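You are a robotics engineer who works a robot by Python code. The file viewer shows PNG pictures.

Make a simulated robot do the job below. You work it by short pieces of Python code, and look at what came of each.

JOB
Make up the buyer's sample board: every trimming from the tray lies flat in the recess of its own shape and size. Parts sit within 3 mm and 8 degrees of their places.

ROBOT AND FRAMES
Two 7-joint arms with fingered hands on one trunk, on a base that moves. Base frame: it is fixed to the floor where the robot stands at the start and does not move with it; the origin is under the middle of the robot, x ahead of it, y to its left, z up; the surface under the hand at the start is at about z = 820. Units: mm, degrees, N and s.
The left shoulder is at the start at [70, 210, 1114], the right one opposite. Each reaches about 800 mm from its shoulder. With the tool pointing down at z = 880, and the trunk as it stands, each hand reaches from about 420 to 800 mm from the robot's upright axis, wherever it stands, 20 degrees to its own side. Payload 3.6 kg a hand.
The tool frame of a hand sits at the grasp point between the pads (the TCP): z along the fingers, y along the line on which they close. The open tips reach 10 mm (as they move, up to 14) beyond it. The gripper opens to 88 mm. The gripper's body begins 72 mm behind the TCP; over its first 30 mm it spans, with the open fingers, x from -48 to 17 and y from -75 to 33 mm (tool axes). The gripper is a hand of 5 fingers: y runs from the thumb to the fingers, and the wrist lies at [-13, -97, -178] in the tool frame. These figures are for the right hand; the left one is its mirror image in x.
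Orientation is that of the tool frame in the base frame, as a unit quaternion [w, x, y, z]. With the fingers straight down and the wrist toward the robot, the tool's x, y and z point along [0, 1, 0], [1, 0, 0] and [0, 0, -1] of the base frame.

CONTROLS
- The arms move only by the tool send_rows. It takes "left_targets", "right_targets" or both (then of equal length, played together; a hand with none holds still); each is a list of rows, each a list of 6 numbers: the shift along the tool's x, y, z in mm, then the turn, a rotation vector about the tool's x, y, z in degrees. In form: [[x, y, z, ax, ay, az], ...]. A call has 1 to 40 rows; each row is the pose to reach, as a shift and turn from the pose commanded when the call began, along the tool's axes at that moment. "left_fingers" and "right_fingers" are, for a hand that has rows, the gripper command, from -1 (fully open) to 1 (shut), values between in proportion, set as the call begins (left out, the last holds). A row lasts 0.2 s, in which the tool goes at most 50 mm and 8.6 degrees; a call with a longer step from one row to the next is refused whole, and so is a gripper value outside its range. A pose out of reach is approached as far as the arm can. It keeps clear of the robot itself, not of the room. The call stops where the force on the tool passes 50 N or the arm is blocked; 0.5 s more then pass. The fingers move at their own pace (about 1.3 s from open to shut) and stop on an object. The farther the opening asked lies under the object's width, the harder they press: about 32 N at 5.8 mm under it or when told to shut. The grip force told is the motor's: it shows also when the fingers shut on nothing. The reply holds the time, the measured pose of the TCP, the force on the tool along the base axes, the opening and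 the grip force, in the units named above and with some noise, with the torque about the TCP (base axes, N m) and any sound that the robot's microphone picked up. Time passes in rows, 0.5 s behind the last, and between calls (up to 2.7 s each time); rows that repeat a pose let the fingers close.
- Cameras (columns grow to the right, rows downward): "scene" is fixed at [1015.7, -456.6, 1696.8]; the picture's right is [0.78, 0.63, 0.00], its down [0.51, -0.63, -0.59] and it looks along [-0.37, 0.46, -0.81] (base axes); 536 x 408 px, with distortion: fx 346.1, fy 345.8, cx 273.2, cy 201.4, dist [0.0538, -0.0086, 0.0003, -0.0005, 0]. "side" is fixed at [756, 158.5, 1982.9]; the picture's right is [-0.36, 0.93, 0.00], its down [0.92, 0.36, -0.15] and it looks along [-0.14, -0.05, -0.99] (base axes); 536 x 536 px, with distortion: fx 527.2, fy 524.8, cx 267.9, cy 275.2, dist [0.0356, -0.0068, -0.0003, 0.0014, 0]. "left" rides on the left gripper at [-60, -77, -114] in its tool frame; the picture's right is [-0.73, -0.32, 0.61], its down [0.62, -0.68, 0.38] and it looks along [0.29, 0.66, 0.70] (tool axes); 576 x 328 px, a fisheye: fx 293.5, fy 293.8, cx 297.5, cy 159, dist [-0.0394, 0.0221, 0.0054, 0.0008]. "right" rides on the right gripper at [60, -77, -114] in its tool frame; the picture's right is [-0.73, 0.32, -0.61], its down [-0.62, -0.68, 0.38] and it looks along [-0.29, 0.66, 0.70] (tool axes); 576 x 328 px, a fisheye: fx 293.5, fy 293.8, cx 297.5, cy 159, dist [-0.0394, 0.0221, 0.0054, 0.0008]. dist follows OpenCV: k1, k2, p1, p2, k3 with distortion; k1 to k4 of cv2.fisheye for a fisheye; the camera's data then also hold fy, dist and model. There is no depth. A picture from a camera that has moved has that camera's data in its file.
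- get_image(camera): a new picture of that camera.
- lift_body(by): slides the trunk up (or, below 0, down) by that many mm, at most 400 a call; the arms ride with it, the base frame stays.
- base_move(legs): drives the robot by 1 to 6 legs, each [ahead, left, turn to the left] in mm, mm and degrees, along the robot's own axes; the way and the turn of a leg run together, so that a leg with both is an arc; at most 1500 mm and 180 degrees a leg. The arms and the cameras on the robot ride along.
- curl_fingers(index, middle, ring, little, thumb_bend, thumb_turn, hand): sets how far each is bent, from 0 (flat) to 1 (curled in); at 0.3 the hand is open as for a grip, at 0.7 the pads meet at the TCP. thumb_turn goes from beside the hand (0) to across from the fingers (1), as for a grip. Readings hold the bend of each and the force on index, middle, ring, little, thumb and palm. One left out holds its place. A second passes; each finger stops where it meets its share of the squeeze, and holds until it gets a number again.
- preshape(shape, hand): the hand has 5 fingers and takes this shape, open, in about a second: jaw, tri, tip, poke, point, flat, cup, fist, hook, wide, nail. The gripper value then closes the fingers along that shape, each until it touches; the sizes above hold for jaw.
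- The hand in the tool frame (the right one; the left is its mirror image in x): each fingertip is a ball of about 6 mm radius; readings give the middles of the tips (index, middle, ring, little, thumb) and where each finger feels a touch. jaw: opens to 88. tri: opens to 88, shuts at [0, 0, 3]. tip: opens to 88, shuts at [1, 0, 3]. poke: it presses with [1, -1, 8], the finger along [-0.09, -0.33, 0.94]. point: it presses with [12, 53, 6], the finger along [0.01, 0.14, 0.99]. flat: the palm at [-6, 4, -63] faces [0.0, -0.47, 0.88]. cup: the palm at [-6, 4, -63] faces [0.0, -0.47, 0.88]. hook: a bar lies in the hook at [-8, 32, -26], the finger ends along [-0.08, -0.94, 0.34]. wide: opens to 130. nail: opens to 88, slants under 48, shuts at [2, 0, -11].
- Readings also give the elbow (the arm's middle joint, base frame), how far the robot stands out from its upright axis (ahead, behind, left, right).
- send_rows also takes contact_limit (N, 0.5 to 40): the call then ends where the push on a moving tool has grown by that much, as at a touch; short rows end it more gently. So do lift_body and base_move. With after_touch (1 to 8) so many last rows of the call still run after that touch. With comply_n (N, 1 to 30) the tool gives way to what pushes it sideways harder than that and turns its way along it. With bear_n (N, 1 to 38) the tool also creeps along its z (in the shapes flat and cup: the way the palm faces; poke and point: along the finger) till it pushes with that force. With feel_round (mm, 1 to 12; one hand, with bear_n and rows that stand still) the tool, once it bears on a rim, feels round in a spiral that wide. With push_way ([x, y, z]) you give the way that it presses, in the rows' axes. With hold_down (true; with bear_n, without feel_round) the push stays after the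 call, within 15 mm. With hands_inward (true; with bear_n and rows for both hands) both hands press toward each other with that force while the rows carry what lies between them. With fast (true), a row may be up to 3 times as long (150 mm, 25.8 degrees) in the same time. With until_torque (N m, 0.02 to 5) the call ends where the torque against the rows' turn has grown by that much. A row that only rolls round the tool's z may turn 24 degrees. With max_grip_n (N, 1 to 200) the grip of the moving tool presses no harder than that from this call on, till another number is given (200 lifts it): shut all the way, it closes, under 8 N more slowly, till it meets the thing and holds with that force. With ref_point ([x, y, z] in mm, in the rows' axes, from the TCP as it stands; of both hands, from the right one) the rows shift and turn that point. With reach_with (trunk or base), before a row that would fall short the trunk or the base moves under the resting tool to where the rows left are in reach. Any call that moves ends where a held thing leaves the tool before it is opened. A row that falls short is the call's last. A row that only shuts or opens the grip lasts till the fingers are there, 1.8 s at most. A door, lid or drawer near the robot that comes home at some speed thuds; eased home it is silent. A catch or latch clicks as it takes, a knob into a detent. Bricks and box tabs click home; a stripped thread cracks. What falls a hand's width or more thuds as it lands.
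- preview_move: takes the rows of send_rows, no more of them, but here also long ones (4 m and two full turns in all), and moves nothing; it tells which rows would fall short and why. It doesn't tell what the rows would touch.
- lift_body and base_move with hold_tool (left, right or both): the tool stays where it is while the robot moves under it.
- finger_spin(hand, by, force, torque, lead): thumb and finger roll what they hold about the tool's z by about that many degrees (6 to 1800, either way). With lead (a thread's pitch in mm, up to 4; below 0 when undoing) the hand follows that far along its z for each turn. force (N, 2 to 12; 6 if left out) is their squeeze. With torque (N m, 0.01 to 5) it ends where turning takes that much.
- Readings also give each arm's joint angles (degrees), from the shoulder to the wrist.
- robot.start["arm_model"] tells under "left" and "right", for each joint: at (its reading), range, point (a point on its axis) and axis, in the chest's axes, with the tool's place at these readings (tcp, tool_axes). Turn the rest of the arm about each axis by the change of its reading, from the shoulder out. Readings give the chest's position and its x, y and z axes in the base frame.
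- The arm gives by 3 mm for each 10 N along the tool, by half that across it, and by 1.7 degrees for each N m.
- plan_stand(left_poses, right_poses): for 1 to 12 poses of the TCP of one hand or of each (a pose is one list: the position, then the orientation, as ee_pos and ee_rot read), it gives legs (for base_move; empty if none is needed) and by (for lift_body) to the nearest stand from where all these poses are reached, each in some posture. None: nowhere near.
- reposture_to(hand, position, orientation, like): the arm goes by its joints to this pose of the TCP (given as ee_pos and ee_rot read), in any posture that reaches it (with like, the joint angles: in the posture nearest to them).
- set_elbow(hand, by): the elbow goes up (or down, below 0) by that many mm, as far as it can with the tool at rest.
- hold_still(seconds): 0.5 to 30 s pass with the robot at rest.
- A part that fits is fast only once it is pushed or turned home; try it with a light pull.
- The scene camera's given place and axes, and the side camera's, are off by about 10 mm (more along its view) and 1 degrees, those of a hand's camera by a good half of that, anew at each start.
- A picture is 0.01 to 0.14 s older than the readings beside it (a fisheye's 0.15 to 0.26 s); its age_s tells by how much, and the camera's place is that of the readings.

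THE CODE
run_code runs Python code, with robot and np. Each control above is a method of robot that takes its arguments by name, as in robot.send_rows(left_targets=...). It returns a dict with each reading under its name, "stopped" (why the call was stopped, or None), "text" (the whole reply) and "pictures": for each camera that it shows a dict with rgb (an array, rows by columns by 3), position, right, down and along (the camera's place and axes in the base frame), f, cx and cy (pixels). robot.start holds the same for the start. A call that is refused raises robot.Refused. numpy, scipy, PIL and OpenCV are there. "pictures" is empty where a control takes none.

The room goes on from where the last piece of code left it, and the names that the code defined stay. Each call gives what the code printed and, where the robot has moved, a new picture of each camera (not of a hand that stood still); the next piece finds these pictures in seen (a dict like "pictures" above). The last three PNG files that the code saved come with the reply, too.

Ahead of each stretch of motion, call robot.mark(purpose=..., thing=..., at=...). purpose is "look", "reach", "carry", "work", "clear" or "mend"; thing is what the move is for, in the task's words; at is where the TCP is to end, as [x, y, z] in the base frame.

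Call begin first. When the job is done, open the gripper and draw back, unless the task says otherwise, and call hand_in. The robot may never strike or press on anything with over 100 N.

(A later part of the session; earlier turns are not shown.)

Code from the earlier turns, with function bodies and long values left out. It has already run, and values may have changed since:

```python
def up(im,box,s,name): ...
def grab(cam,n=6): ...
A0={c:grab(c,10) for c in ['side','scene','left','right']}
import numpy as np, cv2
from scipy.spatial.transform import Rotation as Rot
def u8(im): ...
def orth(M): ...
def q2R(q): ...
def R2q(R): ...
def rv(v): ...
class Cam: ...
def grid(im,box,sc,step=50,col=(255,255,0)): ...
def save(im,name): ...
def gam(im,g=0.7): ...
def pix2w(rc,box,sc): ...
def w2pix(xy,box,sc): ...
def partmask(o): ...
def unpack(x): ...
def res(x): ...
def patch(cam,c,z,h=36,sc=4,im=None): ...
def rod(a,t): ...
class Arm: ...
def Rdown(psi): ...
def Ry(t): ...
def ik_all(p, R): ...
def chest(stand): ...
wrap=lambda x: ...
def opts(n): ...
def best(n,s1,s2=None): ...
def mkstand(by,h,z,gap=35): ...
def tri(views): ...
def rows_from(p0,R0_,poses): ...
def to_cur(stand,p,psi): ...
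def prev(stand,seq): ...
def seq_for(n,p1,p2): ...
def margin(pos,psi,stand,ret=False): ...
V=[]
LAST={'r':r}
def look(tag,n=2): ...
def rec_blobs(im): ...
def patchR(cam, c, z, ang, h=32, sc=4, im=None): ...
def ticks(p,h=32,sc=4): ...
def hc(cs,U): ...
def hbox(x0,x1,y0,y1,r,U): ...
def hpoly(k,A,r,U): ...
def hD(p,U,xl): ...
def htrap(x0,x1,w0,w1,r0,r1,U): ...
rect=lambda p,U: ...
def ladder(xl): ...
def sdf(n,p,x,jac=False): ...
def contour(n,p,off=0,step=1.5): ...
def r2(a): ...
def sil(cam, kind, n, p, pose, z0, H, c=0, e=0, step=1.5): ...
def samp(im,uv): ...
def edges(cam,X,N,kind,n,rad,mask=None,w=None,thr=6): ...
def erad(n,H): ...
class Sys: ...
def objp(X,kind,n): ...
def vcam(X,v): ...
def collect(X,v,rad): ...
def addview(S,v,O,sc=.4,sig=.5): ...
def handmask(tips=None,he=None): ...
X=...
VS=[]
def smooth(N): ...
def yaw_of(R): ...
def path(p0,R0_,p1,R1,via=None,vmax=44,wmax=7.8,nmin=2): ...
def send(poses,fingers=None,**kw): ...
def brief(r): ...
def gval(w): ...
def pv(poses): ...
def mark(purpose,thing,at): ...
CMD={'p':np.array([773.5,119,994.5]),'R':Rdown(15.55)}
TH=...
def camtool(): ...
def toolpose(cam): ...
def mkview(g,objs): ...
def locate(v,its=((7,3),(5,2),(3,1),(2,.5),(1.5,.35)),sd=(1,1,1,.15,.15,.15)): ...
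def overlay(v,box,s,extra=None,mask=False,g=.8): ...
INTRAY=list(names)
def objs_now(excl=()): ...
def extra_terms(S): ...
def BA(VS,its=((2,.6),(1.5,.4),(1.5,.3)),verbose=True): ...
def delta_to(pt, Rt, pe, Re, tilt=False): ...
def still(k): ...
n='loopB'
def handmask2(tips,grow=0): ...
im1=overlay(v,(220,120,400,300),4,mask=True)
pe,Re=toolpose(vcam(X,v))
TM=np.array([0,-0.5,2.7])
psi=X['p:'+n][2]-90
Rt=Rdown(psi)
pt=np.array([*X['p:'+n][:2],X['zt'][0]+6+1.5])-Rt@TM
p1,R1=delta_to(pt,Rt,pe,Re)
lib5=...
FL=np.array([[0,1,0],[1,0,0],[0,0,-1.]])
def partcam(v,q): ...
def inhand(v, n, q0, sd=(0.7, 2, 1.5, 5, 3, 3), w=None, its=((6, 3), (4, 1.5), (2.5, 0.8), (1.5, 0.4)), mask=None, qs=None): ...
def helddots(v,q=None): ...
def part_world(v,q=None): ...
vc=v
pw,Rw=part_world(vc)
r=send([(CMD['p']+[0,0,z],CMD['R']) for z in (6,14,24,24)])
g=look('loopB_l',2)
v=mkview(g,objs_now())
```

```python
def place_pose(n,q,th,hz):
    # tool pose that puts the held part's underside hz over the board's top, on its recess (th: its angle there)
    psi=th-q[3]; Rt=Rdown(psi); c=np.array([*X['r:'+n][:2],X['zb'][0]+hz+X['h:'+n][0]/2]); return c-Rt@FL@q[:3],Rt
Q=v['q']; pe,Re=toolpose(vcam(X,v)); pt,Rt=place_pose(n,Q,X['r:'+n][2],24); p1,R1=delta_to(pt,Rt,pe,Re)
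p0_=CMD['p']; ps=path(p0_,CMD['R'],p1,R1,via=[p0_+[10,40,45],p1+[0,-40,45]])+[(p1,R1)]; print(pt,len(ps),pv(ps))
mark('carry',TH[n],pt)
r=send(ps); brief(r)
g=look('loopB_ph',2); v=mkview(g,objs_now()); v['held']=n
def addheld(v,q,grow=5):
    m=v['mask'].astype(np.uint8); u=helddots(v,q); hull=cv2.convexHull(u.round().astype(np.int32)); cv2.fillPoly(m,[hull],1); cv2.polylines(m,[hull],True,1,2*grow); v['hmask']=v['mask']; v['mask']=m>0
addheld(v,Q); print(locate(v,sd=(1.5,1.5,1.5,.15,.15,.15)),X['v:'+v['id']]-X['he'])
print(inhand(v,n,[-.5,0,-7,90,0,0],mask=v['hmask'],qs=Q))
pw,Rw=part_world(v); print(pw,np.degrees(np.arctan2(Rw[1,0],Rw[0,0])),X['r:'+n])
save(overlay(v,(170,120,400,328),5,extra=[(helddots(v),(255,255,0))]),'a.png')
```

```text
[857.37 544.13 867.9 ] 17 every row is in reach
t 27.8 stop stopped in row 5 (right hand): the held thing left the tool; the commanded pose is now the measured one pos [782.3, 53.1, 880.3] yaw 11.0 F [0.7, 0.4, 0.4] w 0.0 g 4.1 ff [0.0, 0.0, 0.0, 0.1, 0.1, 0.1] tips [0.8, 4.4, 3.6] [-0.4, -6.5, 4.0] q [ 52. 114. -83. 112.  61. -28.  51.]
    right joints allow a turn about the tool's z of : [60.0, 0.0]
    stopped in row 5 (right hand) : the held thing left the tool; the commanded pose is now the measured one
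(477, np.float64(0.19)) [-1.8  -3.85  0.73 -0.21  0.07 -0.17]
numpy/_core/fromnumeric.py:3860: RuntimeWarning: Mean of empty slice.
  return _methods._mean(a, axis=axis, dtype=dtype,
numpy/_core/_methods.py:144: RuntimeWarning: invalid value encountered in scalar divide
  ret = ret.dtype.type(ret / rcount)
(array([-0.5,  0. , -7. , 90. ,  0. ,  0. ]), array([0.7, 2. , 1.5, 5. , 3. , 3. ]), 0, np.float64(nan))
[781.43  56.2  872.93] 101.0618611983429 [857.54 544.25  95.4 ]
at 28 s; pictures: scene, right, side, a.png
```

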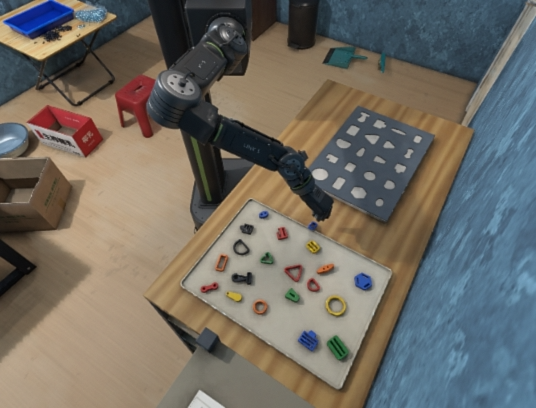

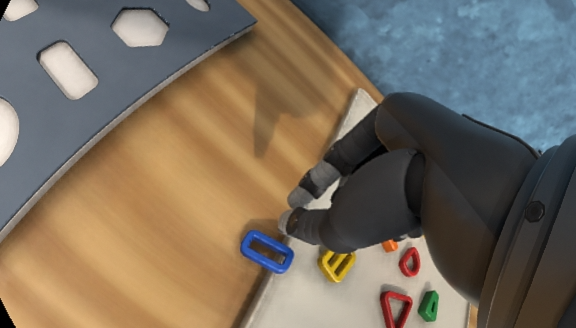

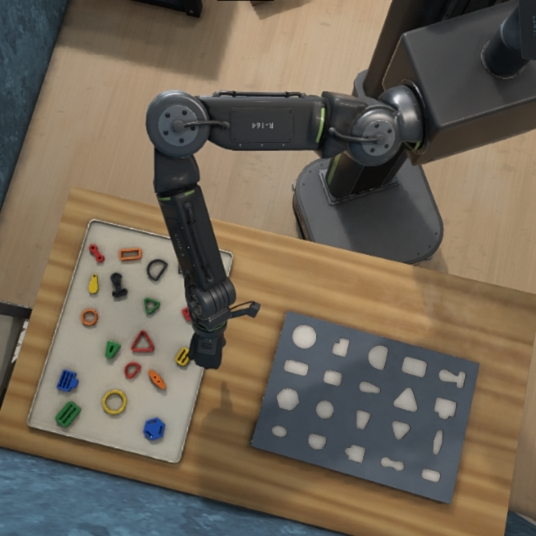

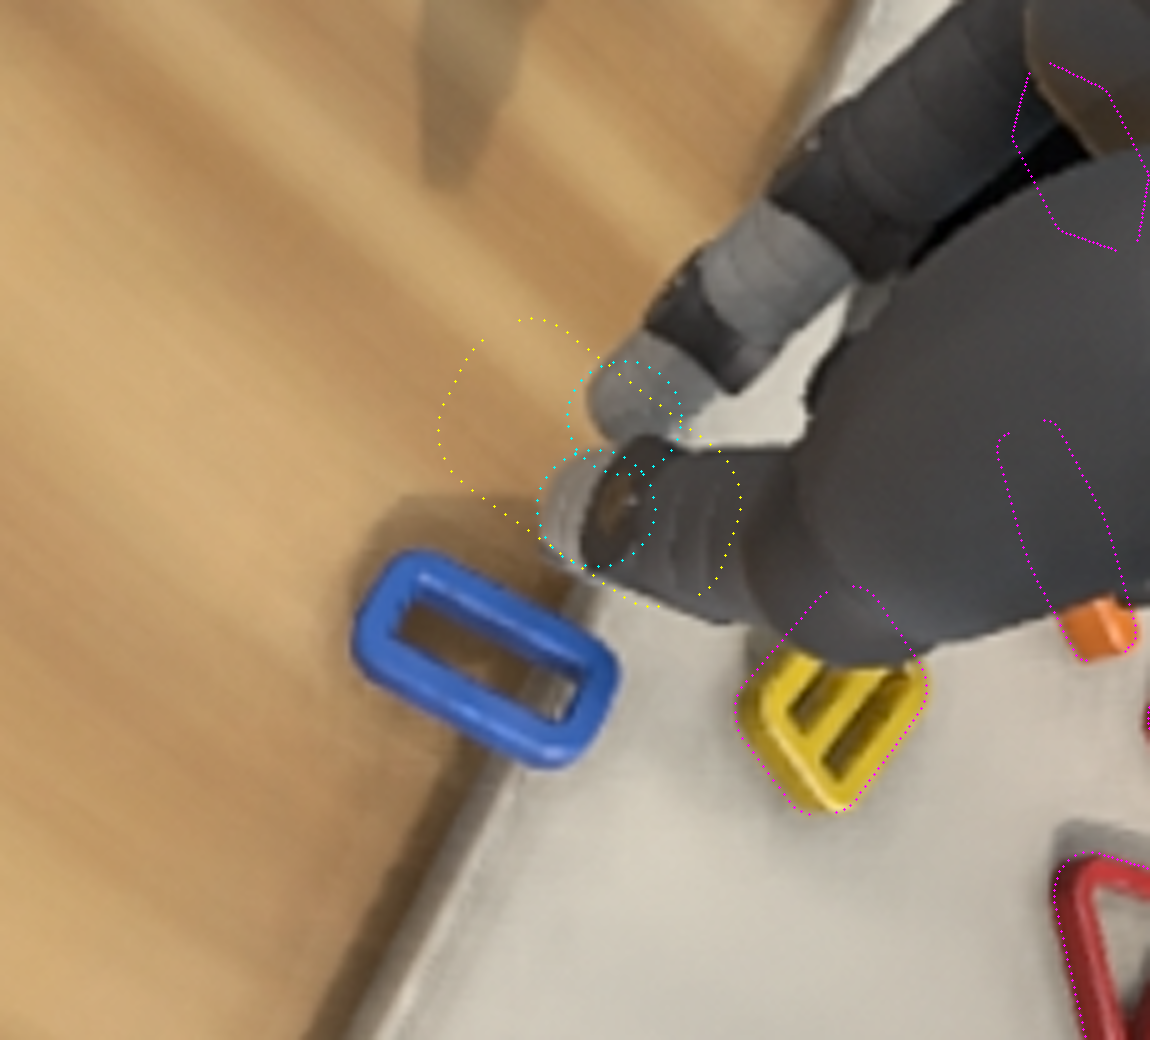

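```python
print(seen['right']['position'],seen['right']['age_s'])
g=look('loopB_drop',3); v=mkview(g,objs_now()); print(locate(v,sd=(1.5,1.5,1.5,.15,.15,.15)),X['v:'+v['id']]-X['he'],toolpose(vcam(X,v)))
gs=grab('scene',3)
a_=overlay(v,(200,170,380,320),5)
b_=cv2.resize(gam(gs['rgb'])[195:270,275:350],None,fx=10,fy=10,interpolation=cv2.INTER_CUBIC)
save(np.hstack([a_,b_]),'a.png')
```

```text
[693.9  96.1 994.8] 0.16
(476, np.float64(0.2)) [-1.81 -3.86  0.74 -0.21  0.07 -0.18] (array([781.97,  56.28, 879.92]), array([[-0.19,  0.98, -0.01],
       [ 0.98,  0.19,  0.  ],
       [ 0.  , -0.01, -1.  ]]))
at 28 s; pictures: a.png
```

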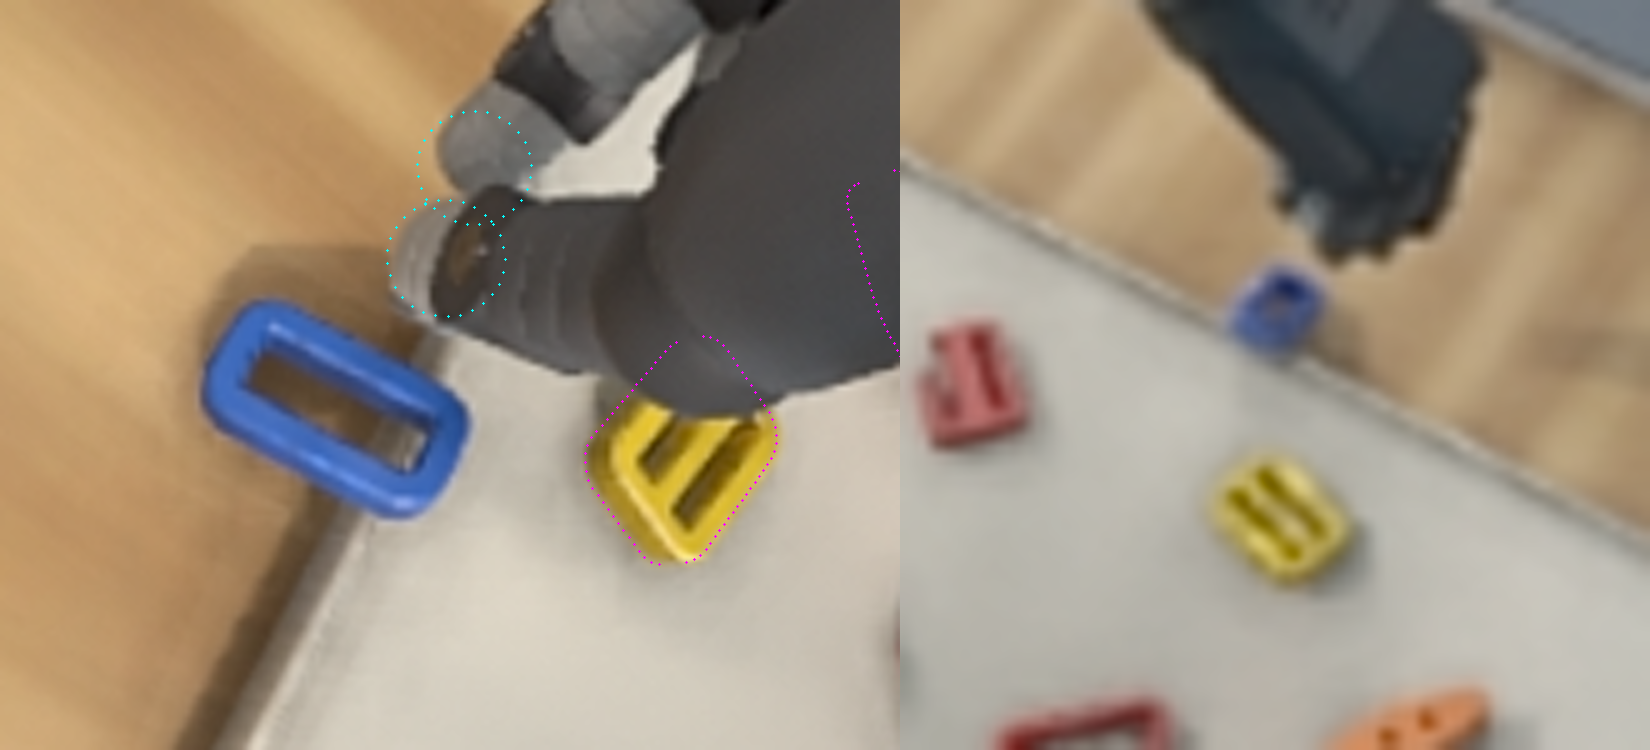

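```python
def freecam(cam0,n,q):
    import copy
    ct=copy.copy(cam0); Rp=rv([q[4],q[5],0])@rv([0,0,q[3]]); t=np.array(q[:3])-Rp@[0,0,X['h:'+n][0]/2]
    ct.p=Rp.T@(cam0.p-t); ct.R=Rp.T@cam0.R; return ct
def freefit(cms,n,q0,sd=(5,5,5,10,15,15),its=((6,3),(4,1.5),(2.5,.8),(1.5,.4),(1.5,.4)),ws=None):
    q0=np.array(q0,float); q=q0.copy(); H,c=X['h:'+n]; e=erad(n,H); p=X['s:'+n]
    for rad,sc_ in its:
        O=[]
        for k,(cm,mask) in enumerate(cms):
            cam=freecam(cm,n,q); P,N,fr,dz,ins=sil(cam,'p',n,p,np.zeros(3),0,H,c,e,step=1. if cm.model=='fisheye' else 2.5)
            ok,uv,s,g=edges(cam,P,N,'p',n,rad if cm.model=='fisheye' else min(rad,2),mask,w=ws); O.append((cm,uv[ok],(fr*H+dz)[ok],s[ok],ins[ok]))
        def f(q): return np.concatenate([(sdf(n,p,freecam(cm,n,q).hit(uv,z)[:,:2])[0]+c+ins)*s-.1 for cm,uv,z,s,ins in O if len(uv)])
        for it in range(3):
            r=f(q); J=np.stack([(f(q+np.eye(6)[i]*.02)-r)/.02 for i in range(6)],1); W=1/max(.7,sc_)**2/(1+(r/sc_)**2)
            A=(J*W[:,None]).T@J+np.diag(1/np.array(sd)**2); q=q-np.linalg.solve(A,(J*W[:,None]).T@r+(q-q0)/np.array(sd)**2)
    return q,np.sqrt(np.diag(np.linalg.inv(A))),len(r),round(1.48*np.median(np.abs(r)),2)
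def freedots(cm,n,q):
    H,c=X['h:'+n]; cam=freecam(cm,n,q); return cam.proj(sil(cam,'p',n,X['s:'+n],np.zeros(3),0,H,c,erad(n,H))[0])
ch=vcam(X,v); cs_=Cam(gs,X['v:scene0']); cside=Cam(A0['side'],X['v:side0']); csc0=Cam(A0['scene'],X['v:scene0']); cr0=Cam(A0['right'],X['v:right0']); cl0=Cam(A0['left'],X['v:left0'])
P_,_=tri([(ch,(266.8,251.3)),(cs_,(312.3,225.4))]); print(P_,_)
qf,sdq,nn,rs=freefit([(ch,v['mask']),(cs_,None)],n,[*P_,100,-22,0]); print(qf,sdq,nn,rs)
Rp=rv([qf[4],qf[5],0])@rv([0,0,qf[3]]); print(Rp)
H=X['h:'+n][0]; print('ends',qf[:3]+Rp@[17,0,-H/2],qf[:3]+Rp@[-17,0,-H/2])
# rim and table heights from several views
print('table corner',tri([(cside,(72.5,187.5)),(csc0,(144.2,296)),(cr0,(292,316))]))
box=(740,830,-10,90)
tiles=[]
for z in (826,832):
    tiles.append(np.hstack([grid(gam(cm.ortho(box,z,3.2)),box,3.2,20) for cm in (ch,cside,csc0,cr0)]))
save(np.vstack(tiles),'b.png')
save(overlay(v,(220,200,330,300),7,extra=[(freedots(ch,n,qf),(255,255,0))]),'a.png')
```

```text
[778.1   37.08 828.78] [np.float64(0.3), np.float64(0.1)]
[778.66  36.9  827.51  96.5  -23.54  -4.03] [0.21 0.18 0.42 1.39 2.19 4.6 ] 134 0.28
[[-0.1  -0.99 -0.07]
 [ 0.91 -0.12  0.4 ]
 [-0.4  -0.02  0.91]]
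ends [777.22  50.94 817.4 ] [780.58  20.02 831.15]
table corner (array([ 556.93, -400.06,  815.99]), [np.float64(1.5), np.float64(1.0), np.float64(2.7)])
at 28 s; pictures: b.png, a.png
```

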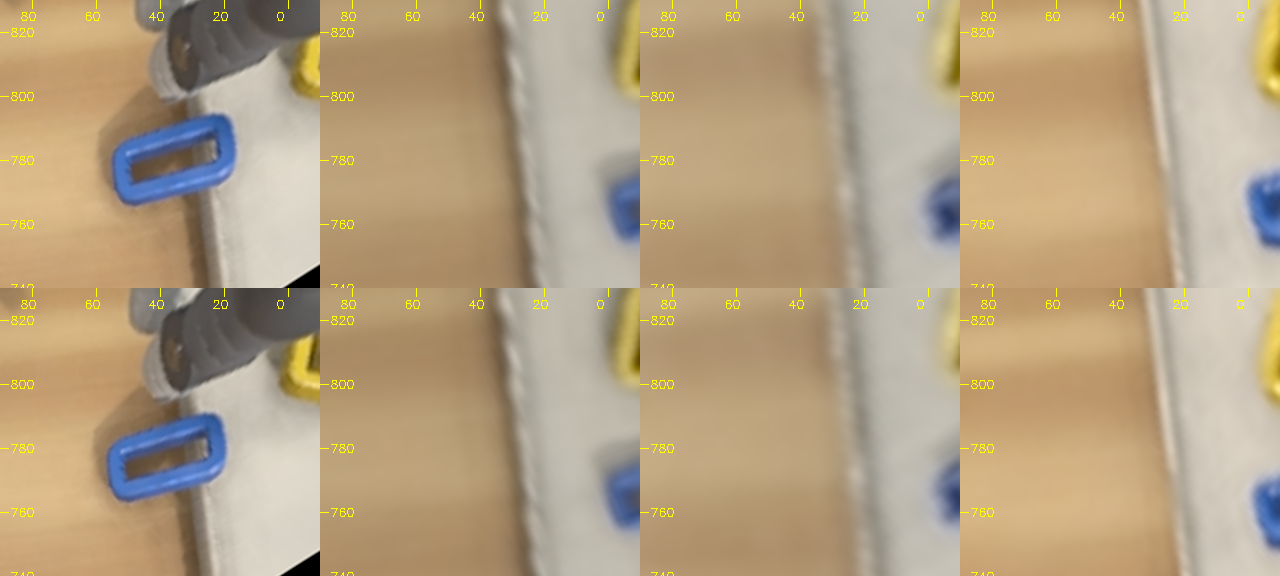

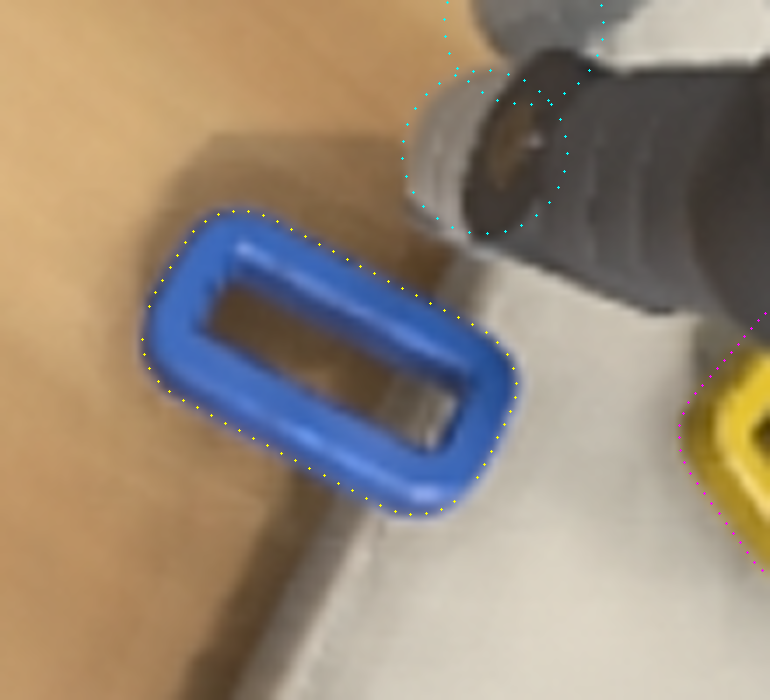

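```python
pe,Re=toolpose(vcam(X,v)); CMD['p'],CMD['R']=pe.copy(),orth(Re)
ax_=Rp[:,0]; yv=np.cross(ax_,[0,0,1]); yv/=np.linalg.norm(yv); Rt=np.c_[ax_,yv,np.cross(ax_,yv)]; print(Rt)
pt=qf[:3]+ax_*0.3-Rt@[0,-0.2,4.0]
ph=pt-Rt[:,2]*22
ps=path(CMD['p'],CMD['R'],ph,Rt,vmax=14,wmax=6)+[(ph,Rt)]*2; print(len(ps),pv(ps))
mark('mend',TH[n],pt)
r=send(ps,gval(30)); brief(r)
g=look('loopB_m1',2); v=mkview(g,objs_now(['sliderS'])); print(locate(v,sd=(1.5,1.5,1.5,.15,.15,.15)),X['v:'+v['id']]-X['he'])
pe,Re=toolpose(vcam(X,v)); print(pe-ph,Rot.from_matrix(Rt.T@Re).as_rotvec(degrees=True))
ch=vcam(X,v); q2=freefit([(ch,v['mask']),(cs_,None)],n,qf,sd=(2,2,1,2,3,3)); print(q2)
save(overlay(v,(170,100,400,328),4.5,extra=[(freedots(ch,n,qf),(255,255,0))]),'a.png')
```

```text
[[-0.1   0.99  0.04]
 [ 0.91  0.11 -0.4 ]
 [-0.4  -0.   -0.91]]
9 every row is in reach
t 29.7 stop None pos [778.2, 45.4, 850.9] yaw 6.3 F [0.1, 0.1, -1.0] w 30.0 g 0.0 ff [0.0, 0.0, 0.0, 0.0, 0.0, 0.0] tips [-0.3, 21.2, 3.2] [-0.5, -21.4, 3.8] q [ 52. 105. -86. 118.  31. -58.  69.]
    left_mean force : [-0.12, -0.32, 0.26]
    right_mean force : [-0.03, -0.16, 0.0]
    right joints allow a turn about the tool's z of : [20.0, -110.0]
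(171, np.float64(0.25)) [-0.69 -0.21  1.07  0.02 -0.16 -0.03]
[ 0.22 -3.68 -0.86] [ 0.05  0.27 -0.19]
(array([779.4 ,  36.01, 828.07,  95.92, -24.54,  -3.66]), array([0.25, 0.24, 0.29, 0.87, 1.1 , 1.76]), 112, np.float64(0.15))
at 30 s; pictures: scene, right, side, a.png
```

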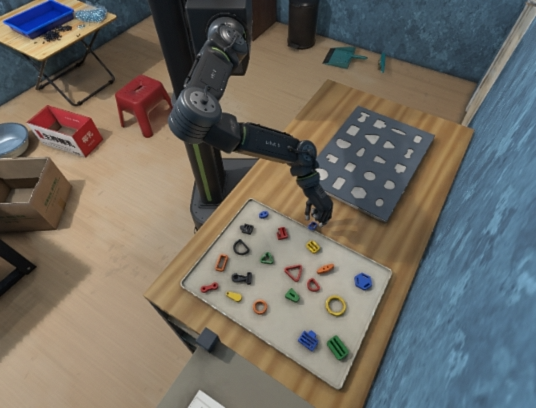

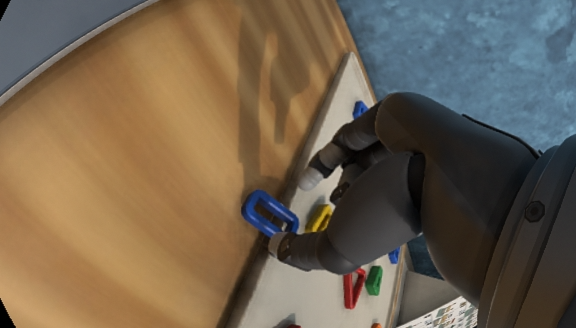

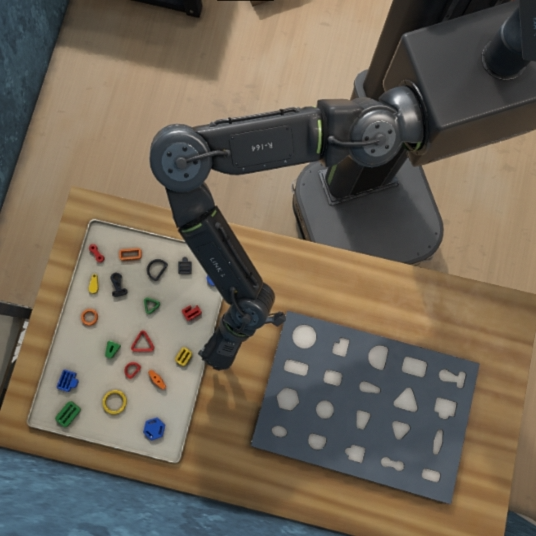

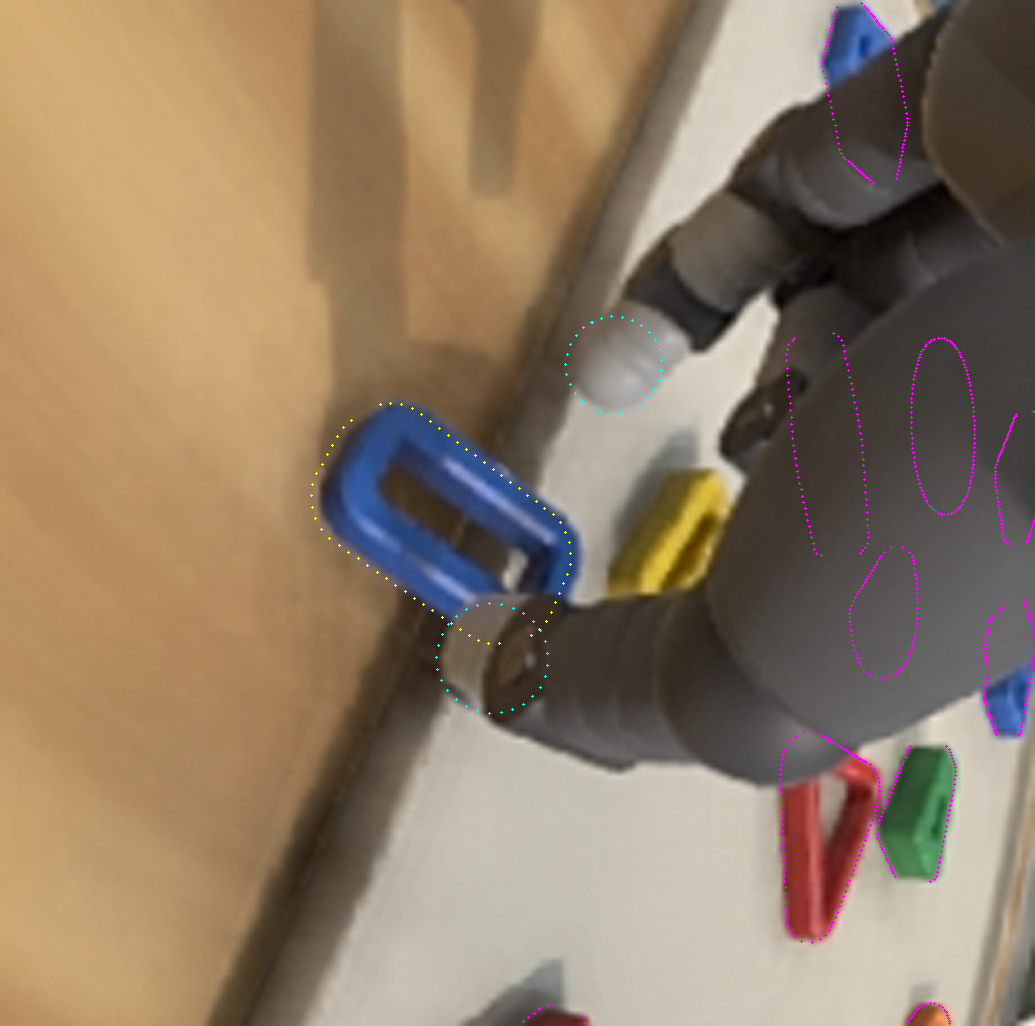

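```python
qf=q2[0]; Rp=rv([qf[4],qf[5],0])@rv([0,0,qf[3]])
pt=qf[:3]+Rt[:,0]*0.5-Rt@[0,-0.2,4.0]
p1=CMD['p']+pt-pe
mark('mend',TH[n],pt)
r=send(path(CMD['p'],CMD['R'],p1,CMD['R'],vmax=10)+[(p1,CMD['R'])],contact_limit=3); brief(r)
g=look('loopB_m2',2); v=mkview(g,objs_now(['sliderS'])); print(locate(v,sd=(1.5,1.5,1.5,.15,.15,.15)),X['v:'+v['id']]-X['he'])
pe,Re=toolpose(vcam(X,v)); print(pe-pt)
print(inhand(v,n,[0,0,-4,90,0,0],sd=(1.5,1.5,1.5,2,2,2)))
save(overlay(v,(230,140,370,290),6,extra=[(helddots(v),(255,255,0))]),'a.png')
```

```text
t 31.1 stop None pos [778.3, 39.3, 833.6] yaw 6.1 F [-0.3, 0.1, 0.2] w 30.0 g 0.0 ff [0.0, 0.0, 0.1, 0.0, 0.0, 0.0] tips [-0.3, 21.2, 3.2] [-0.5, -21.4, 3.8] q [ 51. 103. -88. 116.  28. -56.  72.]
    right joints allow a turn about the tool's z of : [30.0, -40.0]
(194, np.float64(0.37)) [ 0.55 -1.3   0.31  0.14 -0.17 -0.04]
[-0.25  0.09  0.83]
(array([-0.16, -0.55, -4.71, 89.6 , -1.2 ,  1.11]), array([0.52, 0.34, 0.78, 0.93, 1.05, 1.53]), 72, np.float64(0.24))
at 31 s; pictures: scene, right, side, a.png
```

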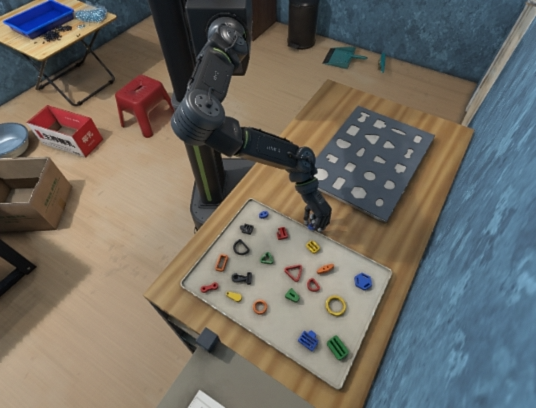

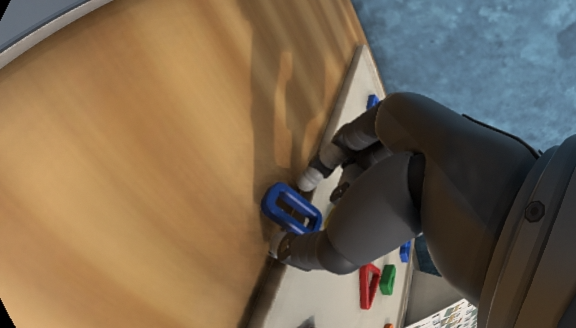

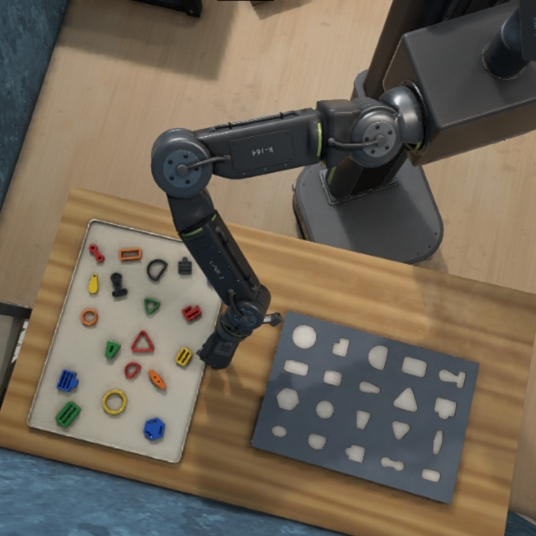

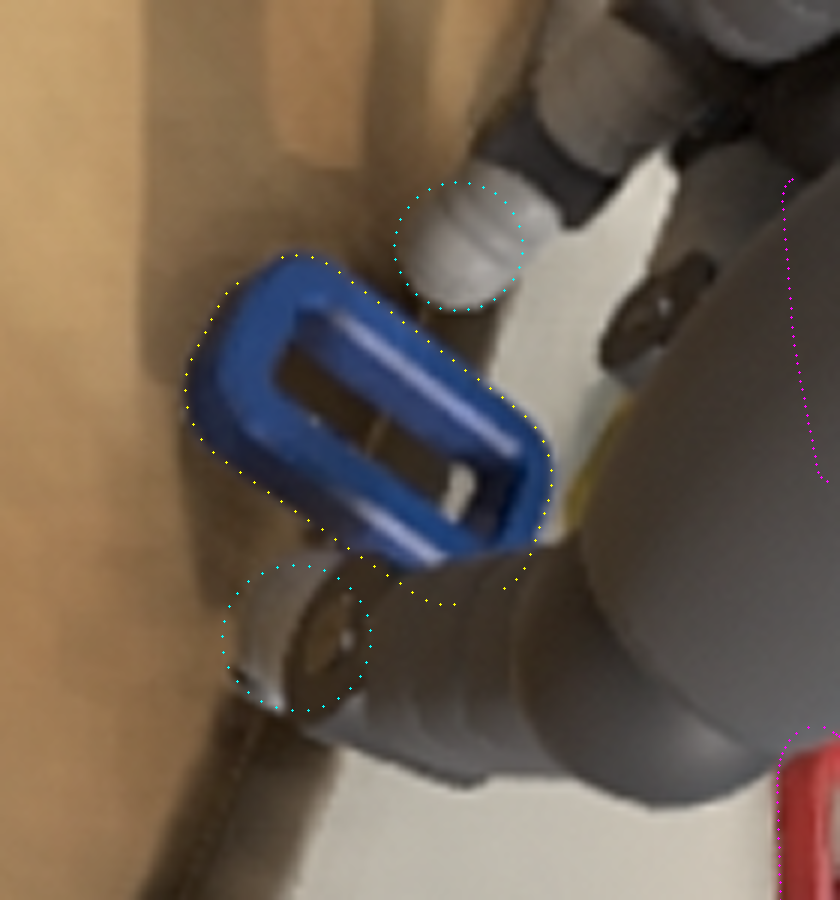

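```python
mark('mend',TH[n],pt)
r=send(still(1),1.0,max_grip_n=5); brief(r)
p1=CMD['p']-CMD['R'][:,2]*4+[0,0,2]
r=send([(p1,CMD['R'])]); brief(r)
r=robot.hold_still(seconds=1.5); LAST['r']=r; brief(r)
g=look('loopB_m3',2); v=mkview(g,objs_now(['sliderS'])); print(locate(v,sd=(1.5,1.5,1.5,.15,.15,.15)),X['v:'+v['id']]-X['he'])
print(inhand(v,n,[0,0,-4.7,90,0,0],sd=(2,2,2,4,3,3)))
save(overlay(v,(230,140,370,290),6,extra=[(helddots(v),(255,255,0))]),'a.png')
```

```text
t 32.7 stop None pos [778.3, 39.3, 833.7] yaw 6.3 F [0.2, -0.6, 0.1] w 15.3 g 4.5 ff [4.5, 0.1, 0.0, 0.0, 4.5, 0.0] tips [0.2, 13.6, 2.6] [-0.3, -13.0, 2.6] q [ 51. 103. -88. 116.  28. -56.  72.]
    left_mean force : [0.14, -0.12, 0.03]
    right_mean force : [0.17, 0.22, 0.19]
    right_touch : [[-0.6, 10.0, 3.3], None, None, None, [0.3, -8.6, 2.9]]
    right joints allow a turn about the tool's z of : [30.0, -40.0]
t 33.4 stop None pos [779.9, 40.9, 838.6] yaw 6.3 F [0.0, 0.2, 0.5] w 15.4 g 5.2 ff [4.5, 0.0, 0.1, 0.1, 4.5, 0.1] tips [0.2, 13.6, 2.6] [0.1, -13.0, 1.8] q [ 51. 104. -87. 117.  29. -57.  71.]
    right_touch : [[0.2, 10.2, 2.8], None, None, None, [0.1, -9.8, 2.8]]
    right joints allow a turn about the tool's z of : [20.0, -40.0]
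t 34.9 stop None pos [779.9, 40.7, 838.6] yaw 6.3 F [0.3, -0.2, 0.0] w 15.4 g 5.0 ff [4.5, 0.0, 0.0, 0.0, 4.5, 0.0] tips [0.2, 13.6, 2.6] [0.1, -13.0, 1.8] q [ 51. 104. -87. 117.  29. -57.  71.]
    left_mean force : [-0.14, 0.25, 0.21]
    right_mean force : [0.09, -0.09, -0.01]
    right_touch : [[0.3, 10.4, 2.5], None, None, None, [-0.1, -9.2, 1.8]]
(179, np.float64(0.3)) [ 0.64  1.04  0.52 -0.03 -0.18 -0.05]
(array([ 2.99,  0.46, -3.55, 91.  , -1.46,  0.47]), array([0.76, 0.43, 1.07, 1.25, 1.33, 2.05]), 48, np.float64(0.18))
at 35 s; pictures: scene, right, side, a.png
```

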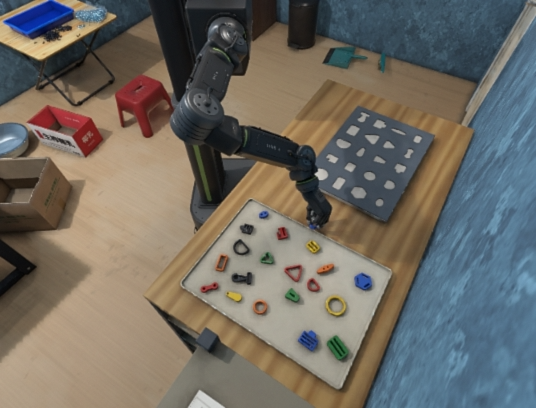

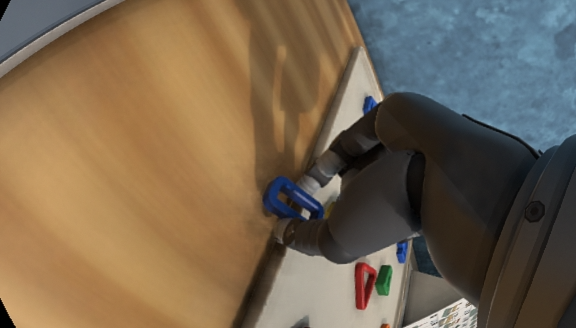

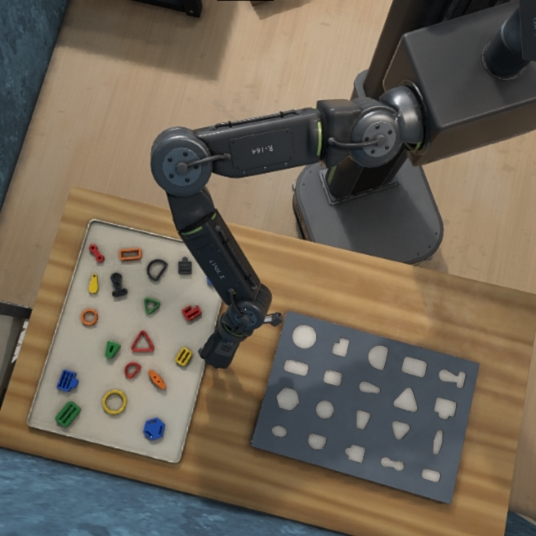

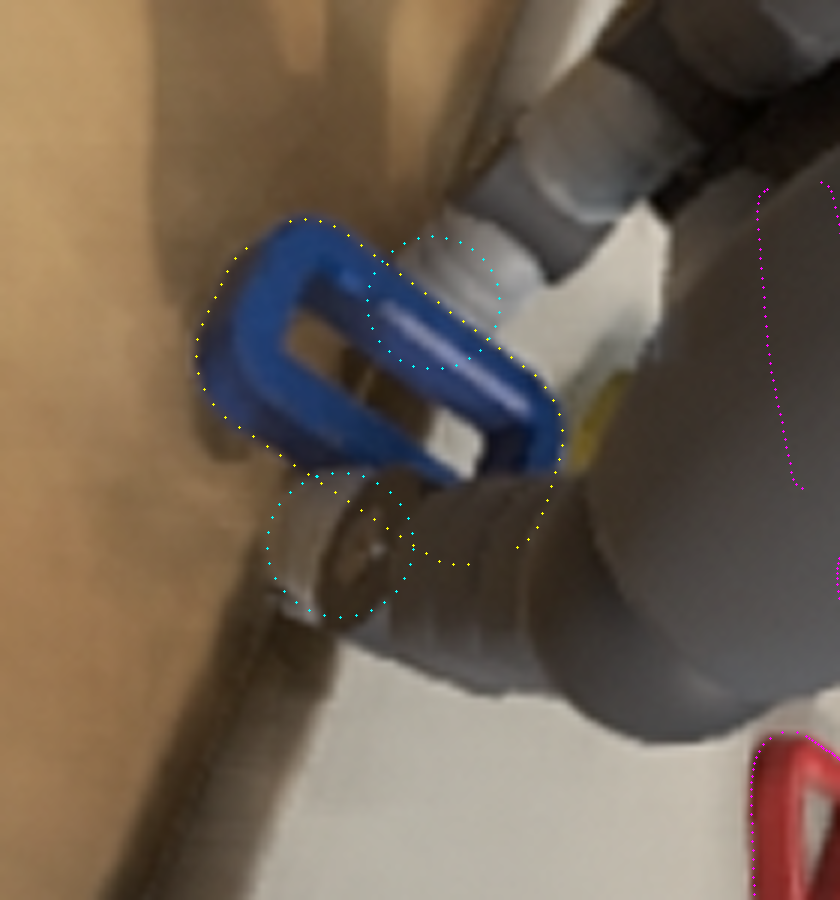

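```python
Q=np.array([.5,1.5,-1.5,90.5,0,0]); pe,Re=toolpose(vcam(X,v)); pt,Rt=place_pose(n,Q,X['r:'+n][2],24); p1,R1=delta_to(pt,Rt,pe,Re,tilt=True)
p0_=CMD['p']; ps=path(p0_,CMD['R'],p1,Rt,via=[p0_+[0,10,75],p1+[0,-40,30]],vmax=42)+[(p1,Rt)]*2; print(pt,len(ps),pv(ps),np.round([p[0][1:] for p in ps[:7]]))
mark('carry',TH[n],pt)
r=send(ps); brief(r)
g=look('loopB_ph2',2); v=mkview(g,objs_now(['sliderS'])); v['held']=n
addheld(v,Q,7); print(locate(v,sd=(1.5,1.5,1.5,.15,.15,.15)),X['v:'+v['id']]-X['he'])
print(inhand(v,n,[.5,0,-3,90,0,0],sd=(3,3,3,5,3,3),mask=v['hmask'],qs=Q,w=(1,0,-1)))
print(inhand(v,n,[.5,0,-3,90,0,0],sd=(.3,3,3,5,3,3),mask=v['hmask'],qs=Q,w=(1,0,-1)))
pw,Rw=part_world(v); print(pw,np.degrees(np.arctan2(Rw[1,0],Rw[0,0])),X['r:'+n])
save(overlay(v,(200,150,370,328),6,extra=[(helddots(v),(255,255,0))]),'a.png')
```

```text
[857.17 542.71 863.21] 18 every row is in reach [[ 47. 847.]
 [ 64. 861.]
 [ 97. 873.]
 [136. 881.]
 [175. 885.]
 [214. 888.]
 [253. 890.]]
t 39.2 stop None pos [857.4, 542.9, 863.5] yaw 5.0 F [0.0, -0.3, -0.5] w 15.3 g 5.5 ff [4.4, 0.0, 0.1, 0.0, 4.3, 0.0] tips [0.2, 13.6, 2.6] [0.1, -13.0, 1.8] q [ 82.  27. -97.  60.  52. -66.  79.]
    left_mean force : [0.22, -0.11, 0.01]
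    right_mean force : [0.18, 0.4, -0.17]
    right_touch : [[-0.3, 10.7, 3.6], None, None, None, [0.1, -8.8, 2.4]]
    right joints allow a turn about the tool's z of : [40.0, -80.0]
(201, np.float64(0.27)) [-0.65  1.34  0.87 -0.01  0.02 -0.09]
(array([ 3.04,  0.56, -3.59, 91.31, -1.16,  1.21]), array([0.84, 0.48, 1.18, 1.23, 1.3 , 2.07]), 49, np.float64(0.11))
(array([ 0.68,  1.76, -0.4 , 91.57,  0.14,  3.64]), array([0.29, 0.22, 0.44, 1.44, 1.28, 1.79]), 48, np.float64(0.3))
[857.44 542.88 861.71] 96.5752358523546 [857.54 544.25  95.4 ]
at 39 s; pictures: scene, right, side, a.png
```

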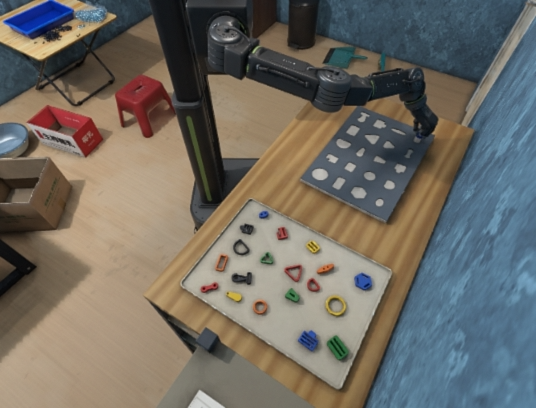

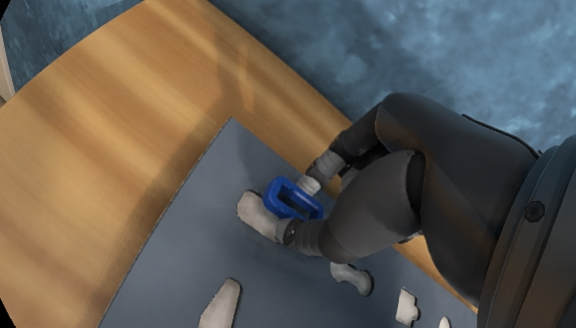

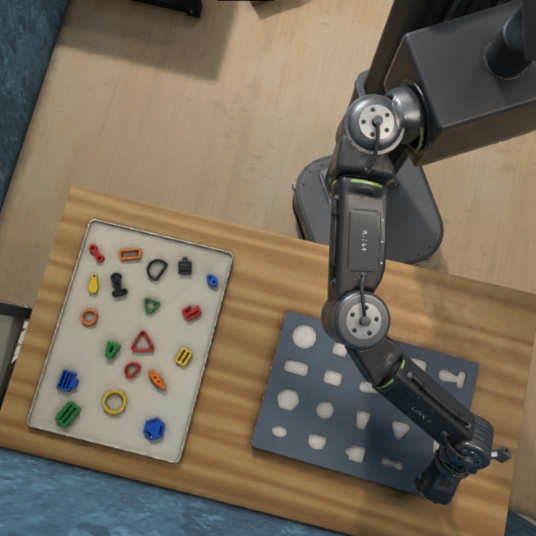

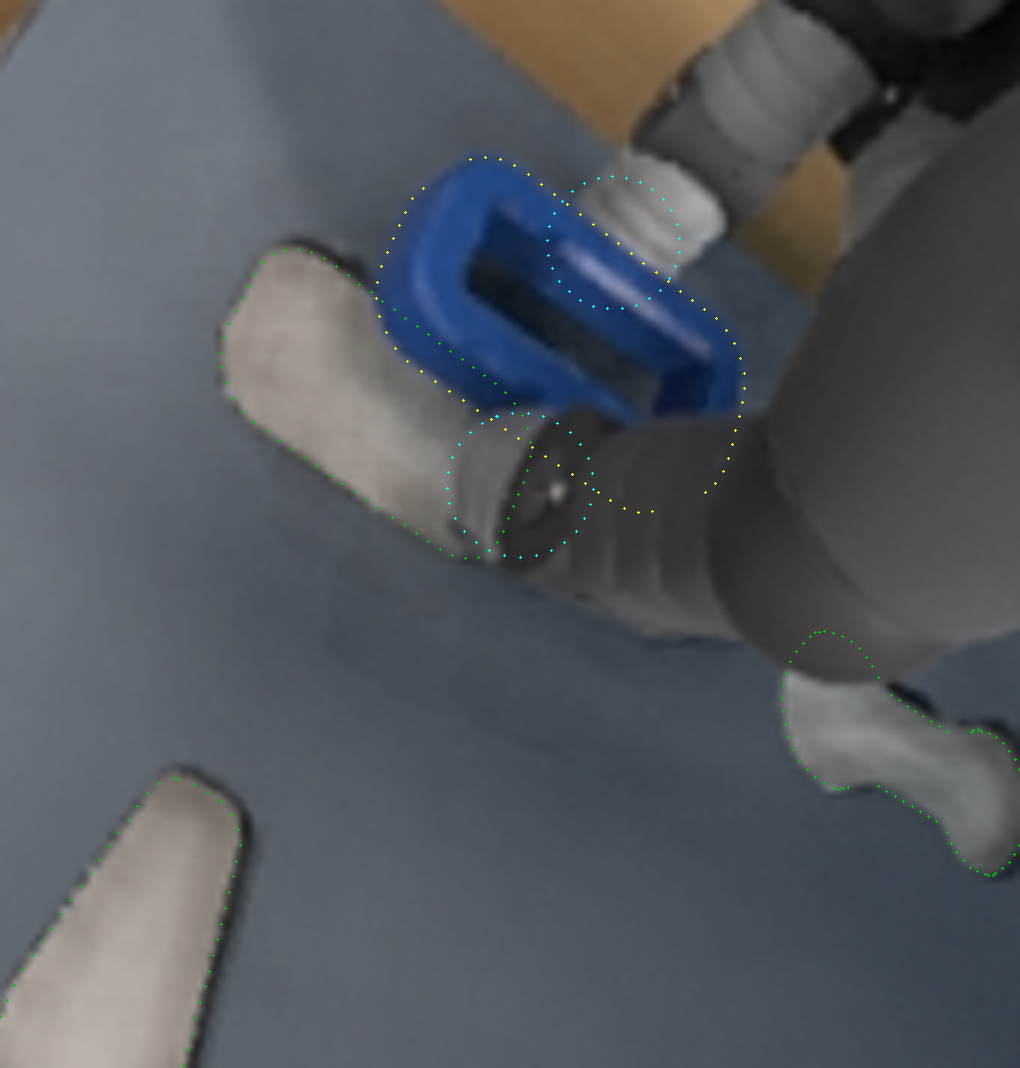

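```python
vph=v
byid={u['id']:u for u in VS}
def getview(tag,objs=None):
    if tag in byid: return byid[tag]
    g=[g for g in V if g['tag']==tag][-1]; k=X.get('v:'+tag); u=mkview(g,objs or objs_now(['sliderS']))
    if k is not None: X['v:'+tag]=k
    return u
for w in [(1,0,-.25),(1,0,-1),(-.0,1,-1)]:
    print(w)
    for tag in ['loopB_h3','loopB_t2']:
        u=getview(tag); pe,Re=toolpose(vcam(X,u)); q0=FL@Re.T@(np.array([*X['p:loopB'][:2],X['zt'][0]+X['h:loopB'][0]/2])-pe)
        q,sd,k,rs=inhand(u,n,[*q0,90,0,0],sd=(5,5,5,3,.5,.5),w=w); print(tag,q0,q-[*q0,90,0,0],k,rs)
    for tag in ['loopB_c','loopB_l','loopB_m2','loopB_m3','loopB_ph2']:
        u=getview(tag); q,sd,k,rs=inhand(u,n,[1,0,-5,90,0,0],sd=(5,5,5,3,2,2),w=w); print(tag,q,k,rs)
tl=[]
for tag in ['loopB_t2','loopB_l','loopB_m2','loopB_ph2']:
    u=getview(tag); c=u['rgb'][170:245,250:335]; c=np.clip((c[...,2]-c[...,0])*1.5+100,0,255); tl.append(cv2.resize(c,None,fx=4,fy=4,interpolation=cv2.INTER_NEAREST))
save(np.hstack(tl),'a.png')
```

```text
(1, 0, -0.25)
loopB_h3 [ -0.07   0.59 -23.41] [ 0.07 -0.01  0.01 -0.3  -0.1   0.04] 70 0.13
loopB_t2 [-1.91  0.21 -7.37] [ 0.3  -0.03 -0.21  0.26 -0.09  0.04] 66 0.21
loopB_c [ 1.36 -0.75 -7.74 90.27 -0.5   0.35] 45 0.12
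loopB_l [ 1.21 -0.44 -7.66 90.21 -0.71  0.09] 44 0.13
loopB_m2 [ 0.2  -0.79 -5.26 89.4  -1.67  0.74] 72 0.24
loopB_m3 [ 3.28  0.32 -3.95 91.16 -1.34  0.02] 49 0.18
loopB_ph2 [ 3.44  0.35 -4.21 91.35 -0.97  0.42] 49 0.2
(1, 0, -1)
loopB_h3 [ -0.07   0.59 -23.41] [ 0.42 -0.45 -0.65 -0.16 -0.07 -0.  ] 70 0.12
loopB_t2 [-1.91  0.21 -7.37] [ 0.58 -0.35 -0.65  0.46 -0.08  0.02] 65 0.09
loopB_c [ 1.52 -1.   -8.02 90.2  -0.55  0.33] 44 0.11
loopB_l [ 0.76 -0.28 -7.08 89.6  -0.32 -0.23] 44 0.18
loopB_m2 [-0.43 -0.49 -4.26 89.08 -0.89 -0.15] 72 0.24
loopB_m3 [ 2.34  0.67 -2.74 90.38 -1.31  0.06] 47 0.13
loopB_ph2 [ 3.32  0.4  -4.   91.21 -1.23  0.42] 49 0.13
(-0.0, 1, -1)
loopB_h3 [ -0.07   0.59 -23.41] [ 0.22 -0.31 -0.26 -0.04 -0.06 -0.01] 70 0.1
loopB_t2 [-1.91  0.21 -7.37] [ 0.38 -0.19 -0.31  0.49 -0.08  0.02] 65 0.11
loopB_c [ 1.28 -0.83 -7.67 90.15 -0.52  0.24] 45 0.1
loopB_l [ 0.47 -0.11 -6.63 89.53 -0.22 -0.37] 44 0.19
loopB_m2 [-0.73 -0.34 -3.83 89.1  -0.67 -0.3 ] 68 0.19
loopB_m3 [ 2.16  0.81 -2.44 90.48 -1.28  0.01] 47 0.14
loopB_ph2 [ 3.05  0.55 -3.61 91.39 -0.99  0.3 ] 49 0.12
at 39 s; pictures: a.png
```

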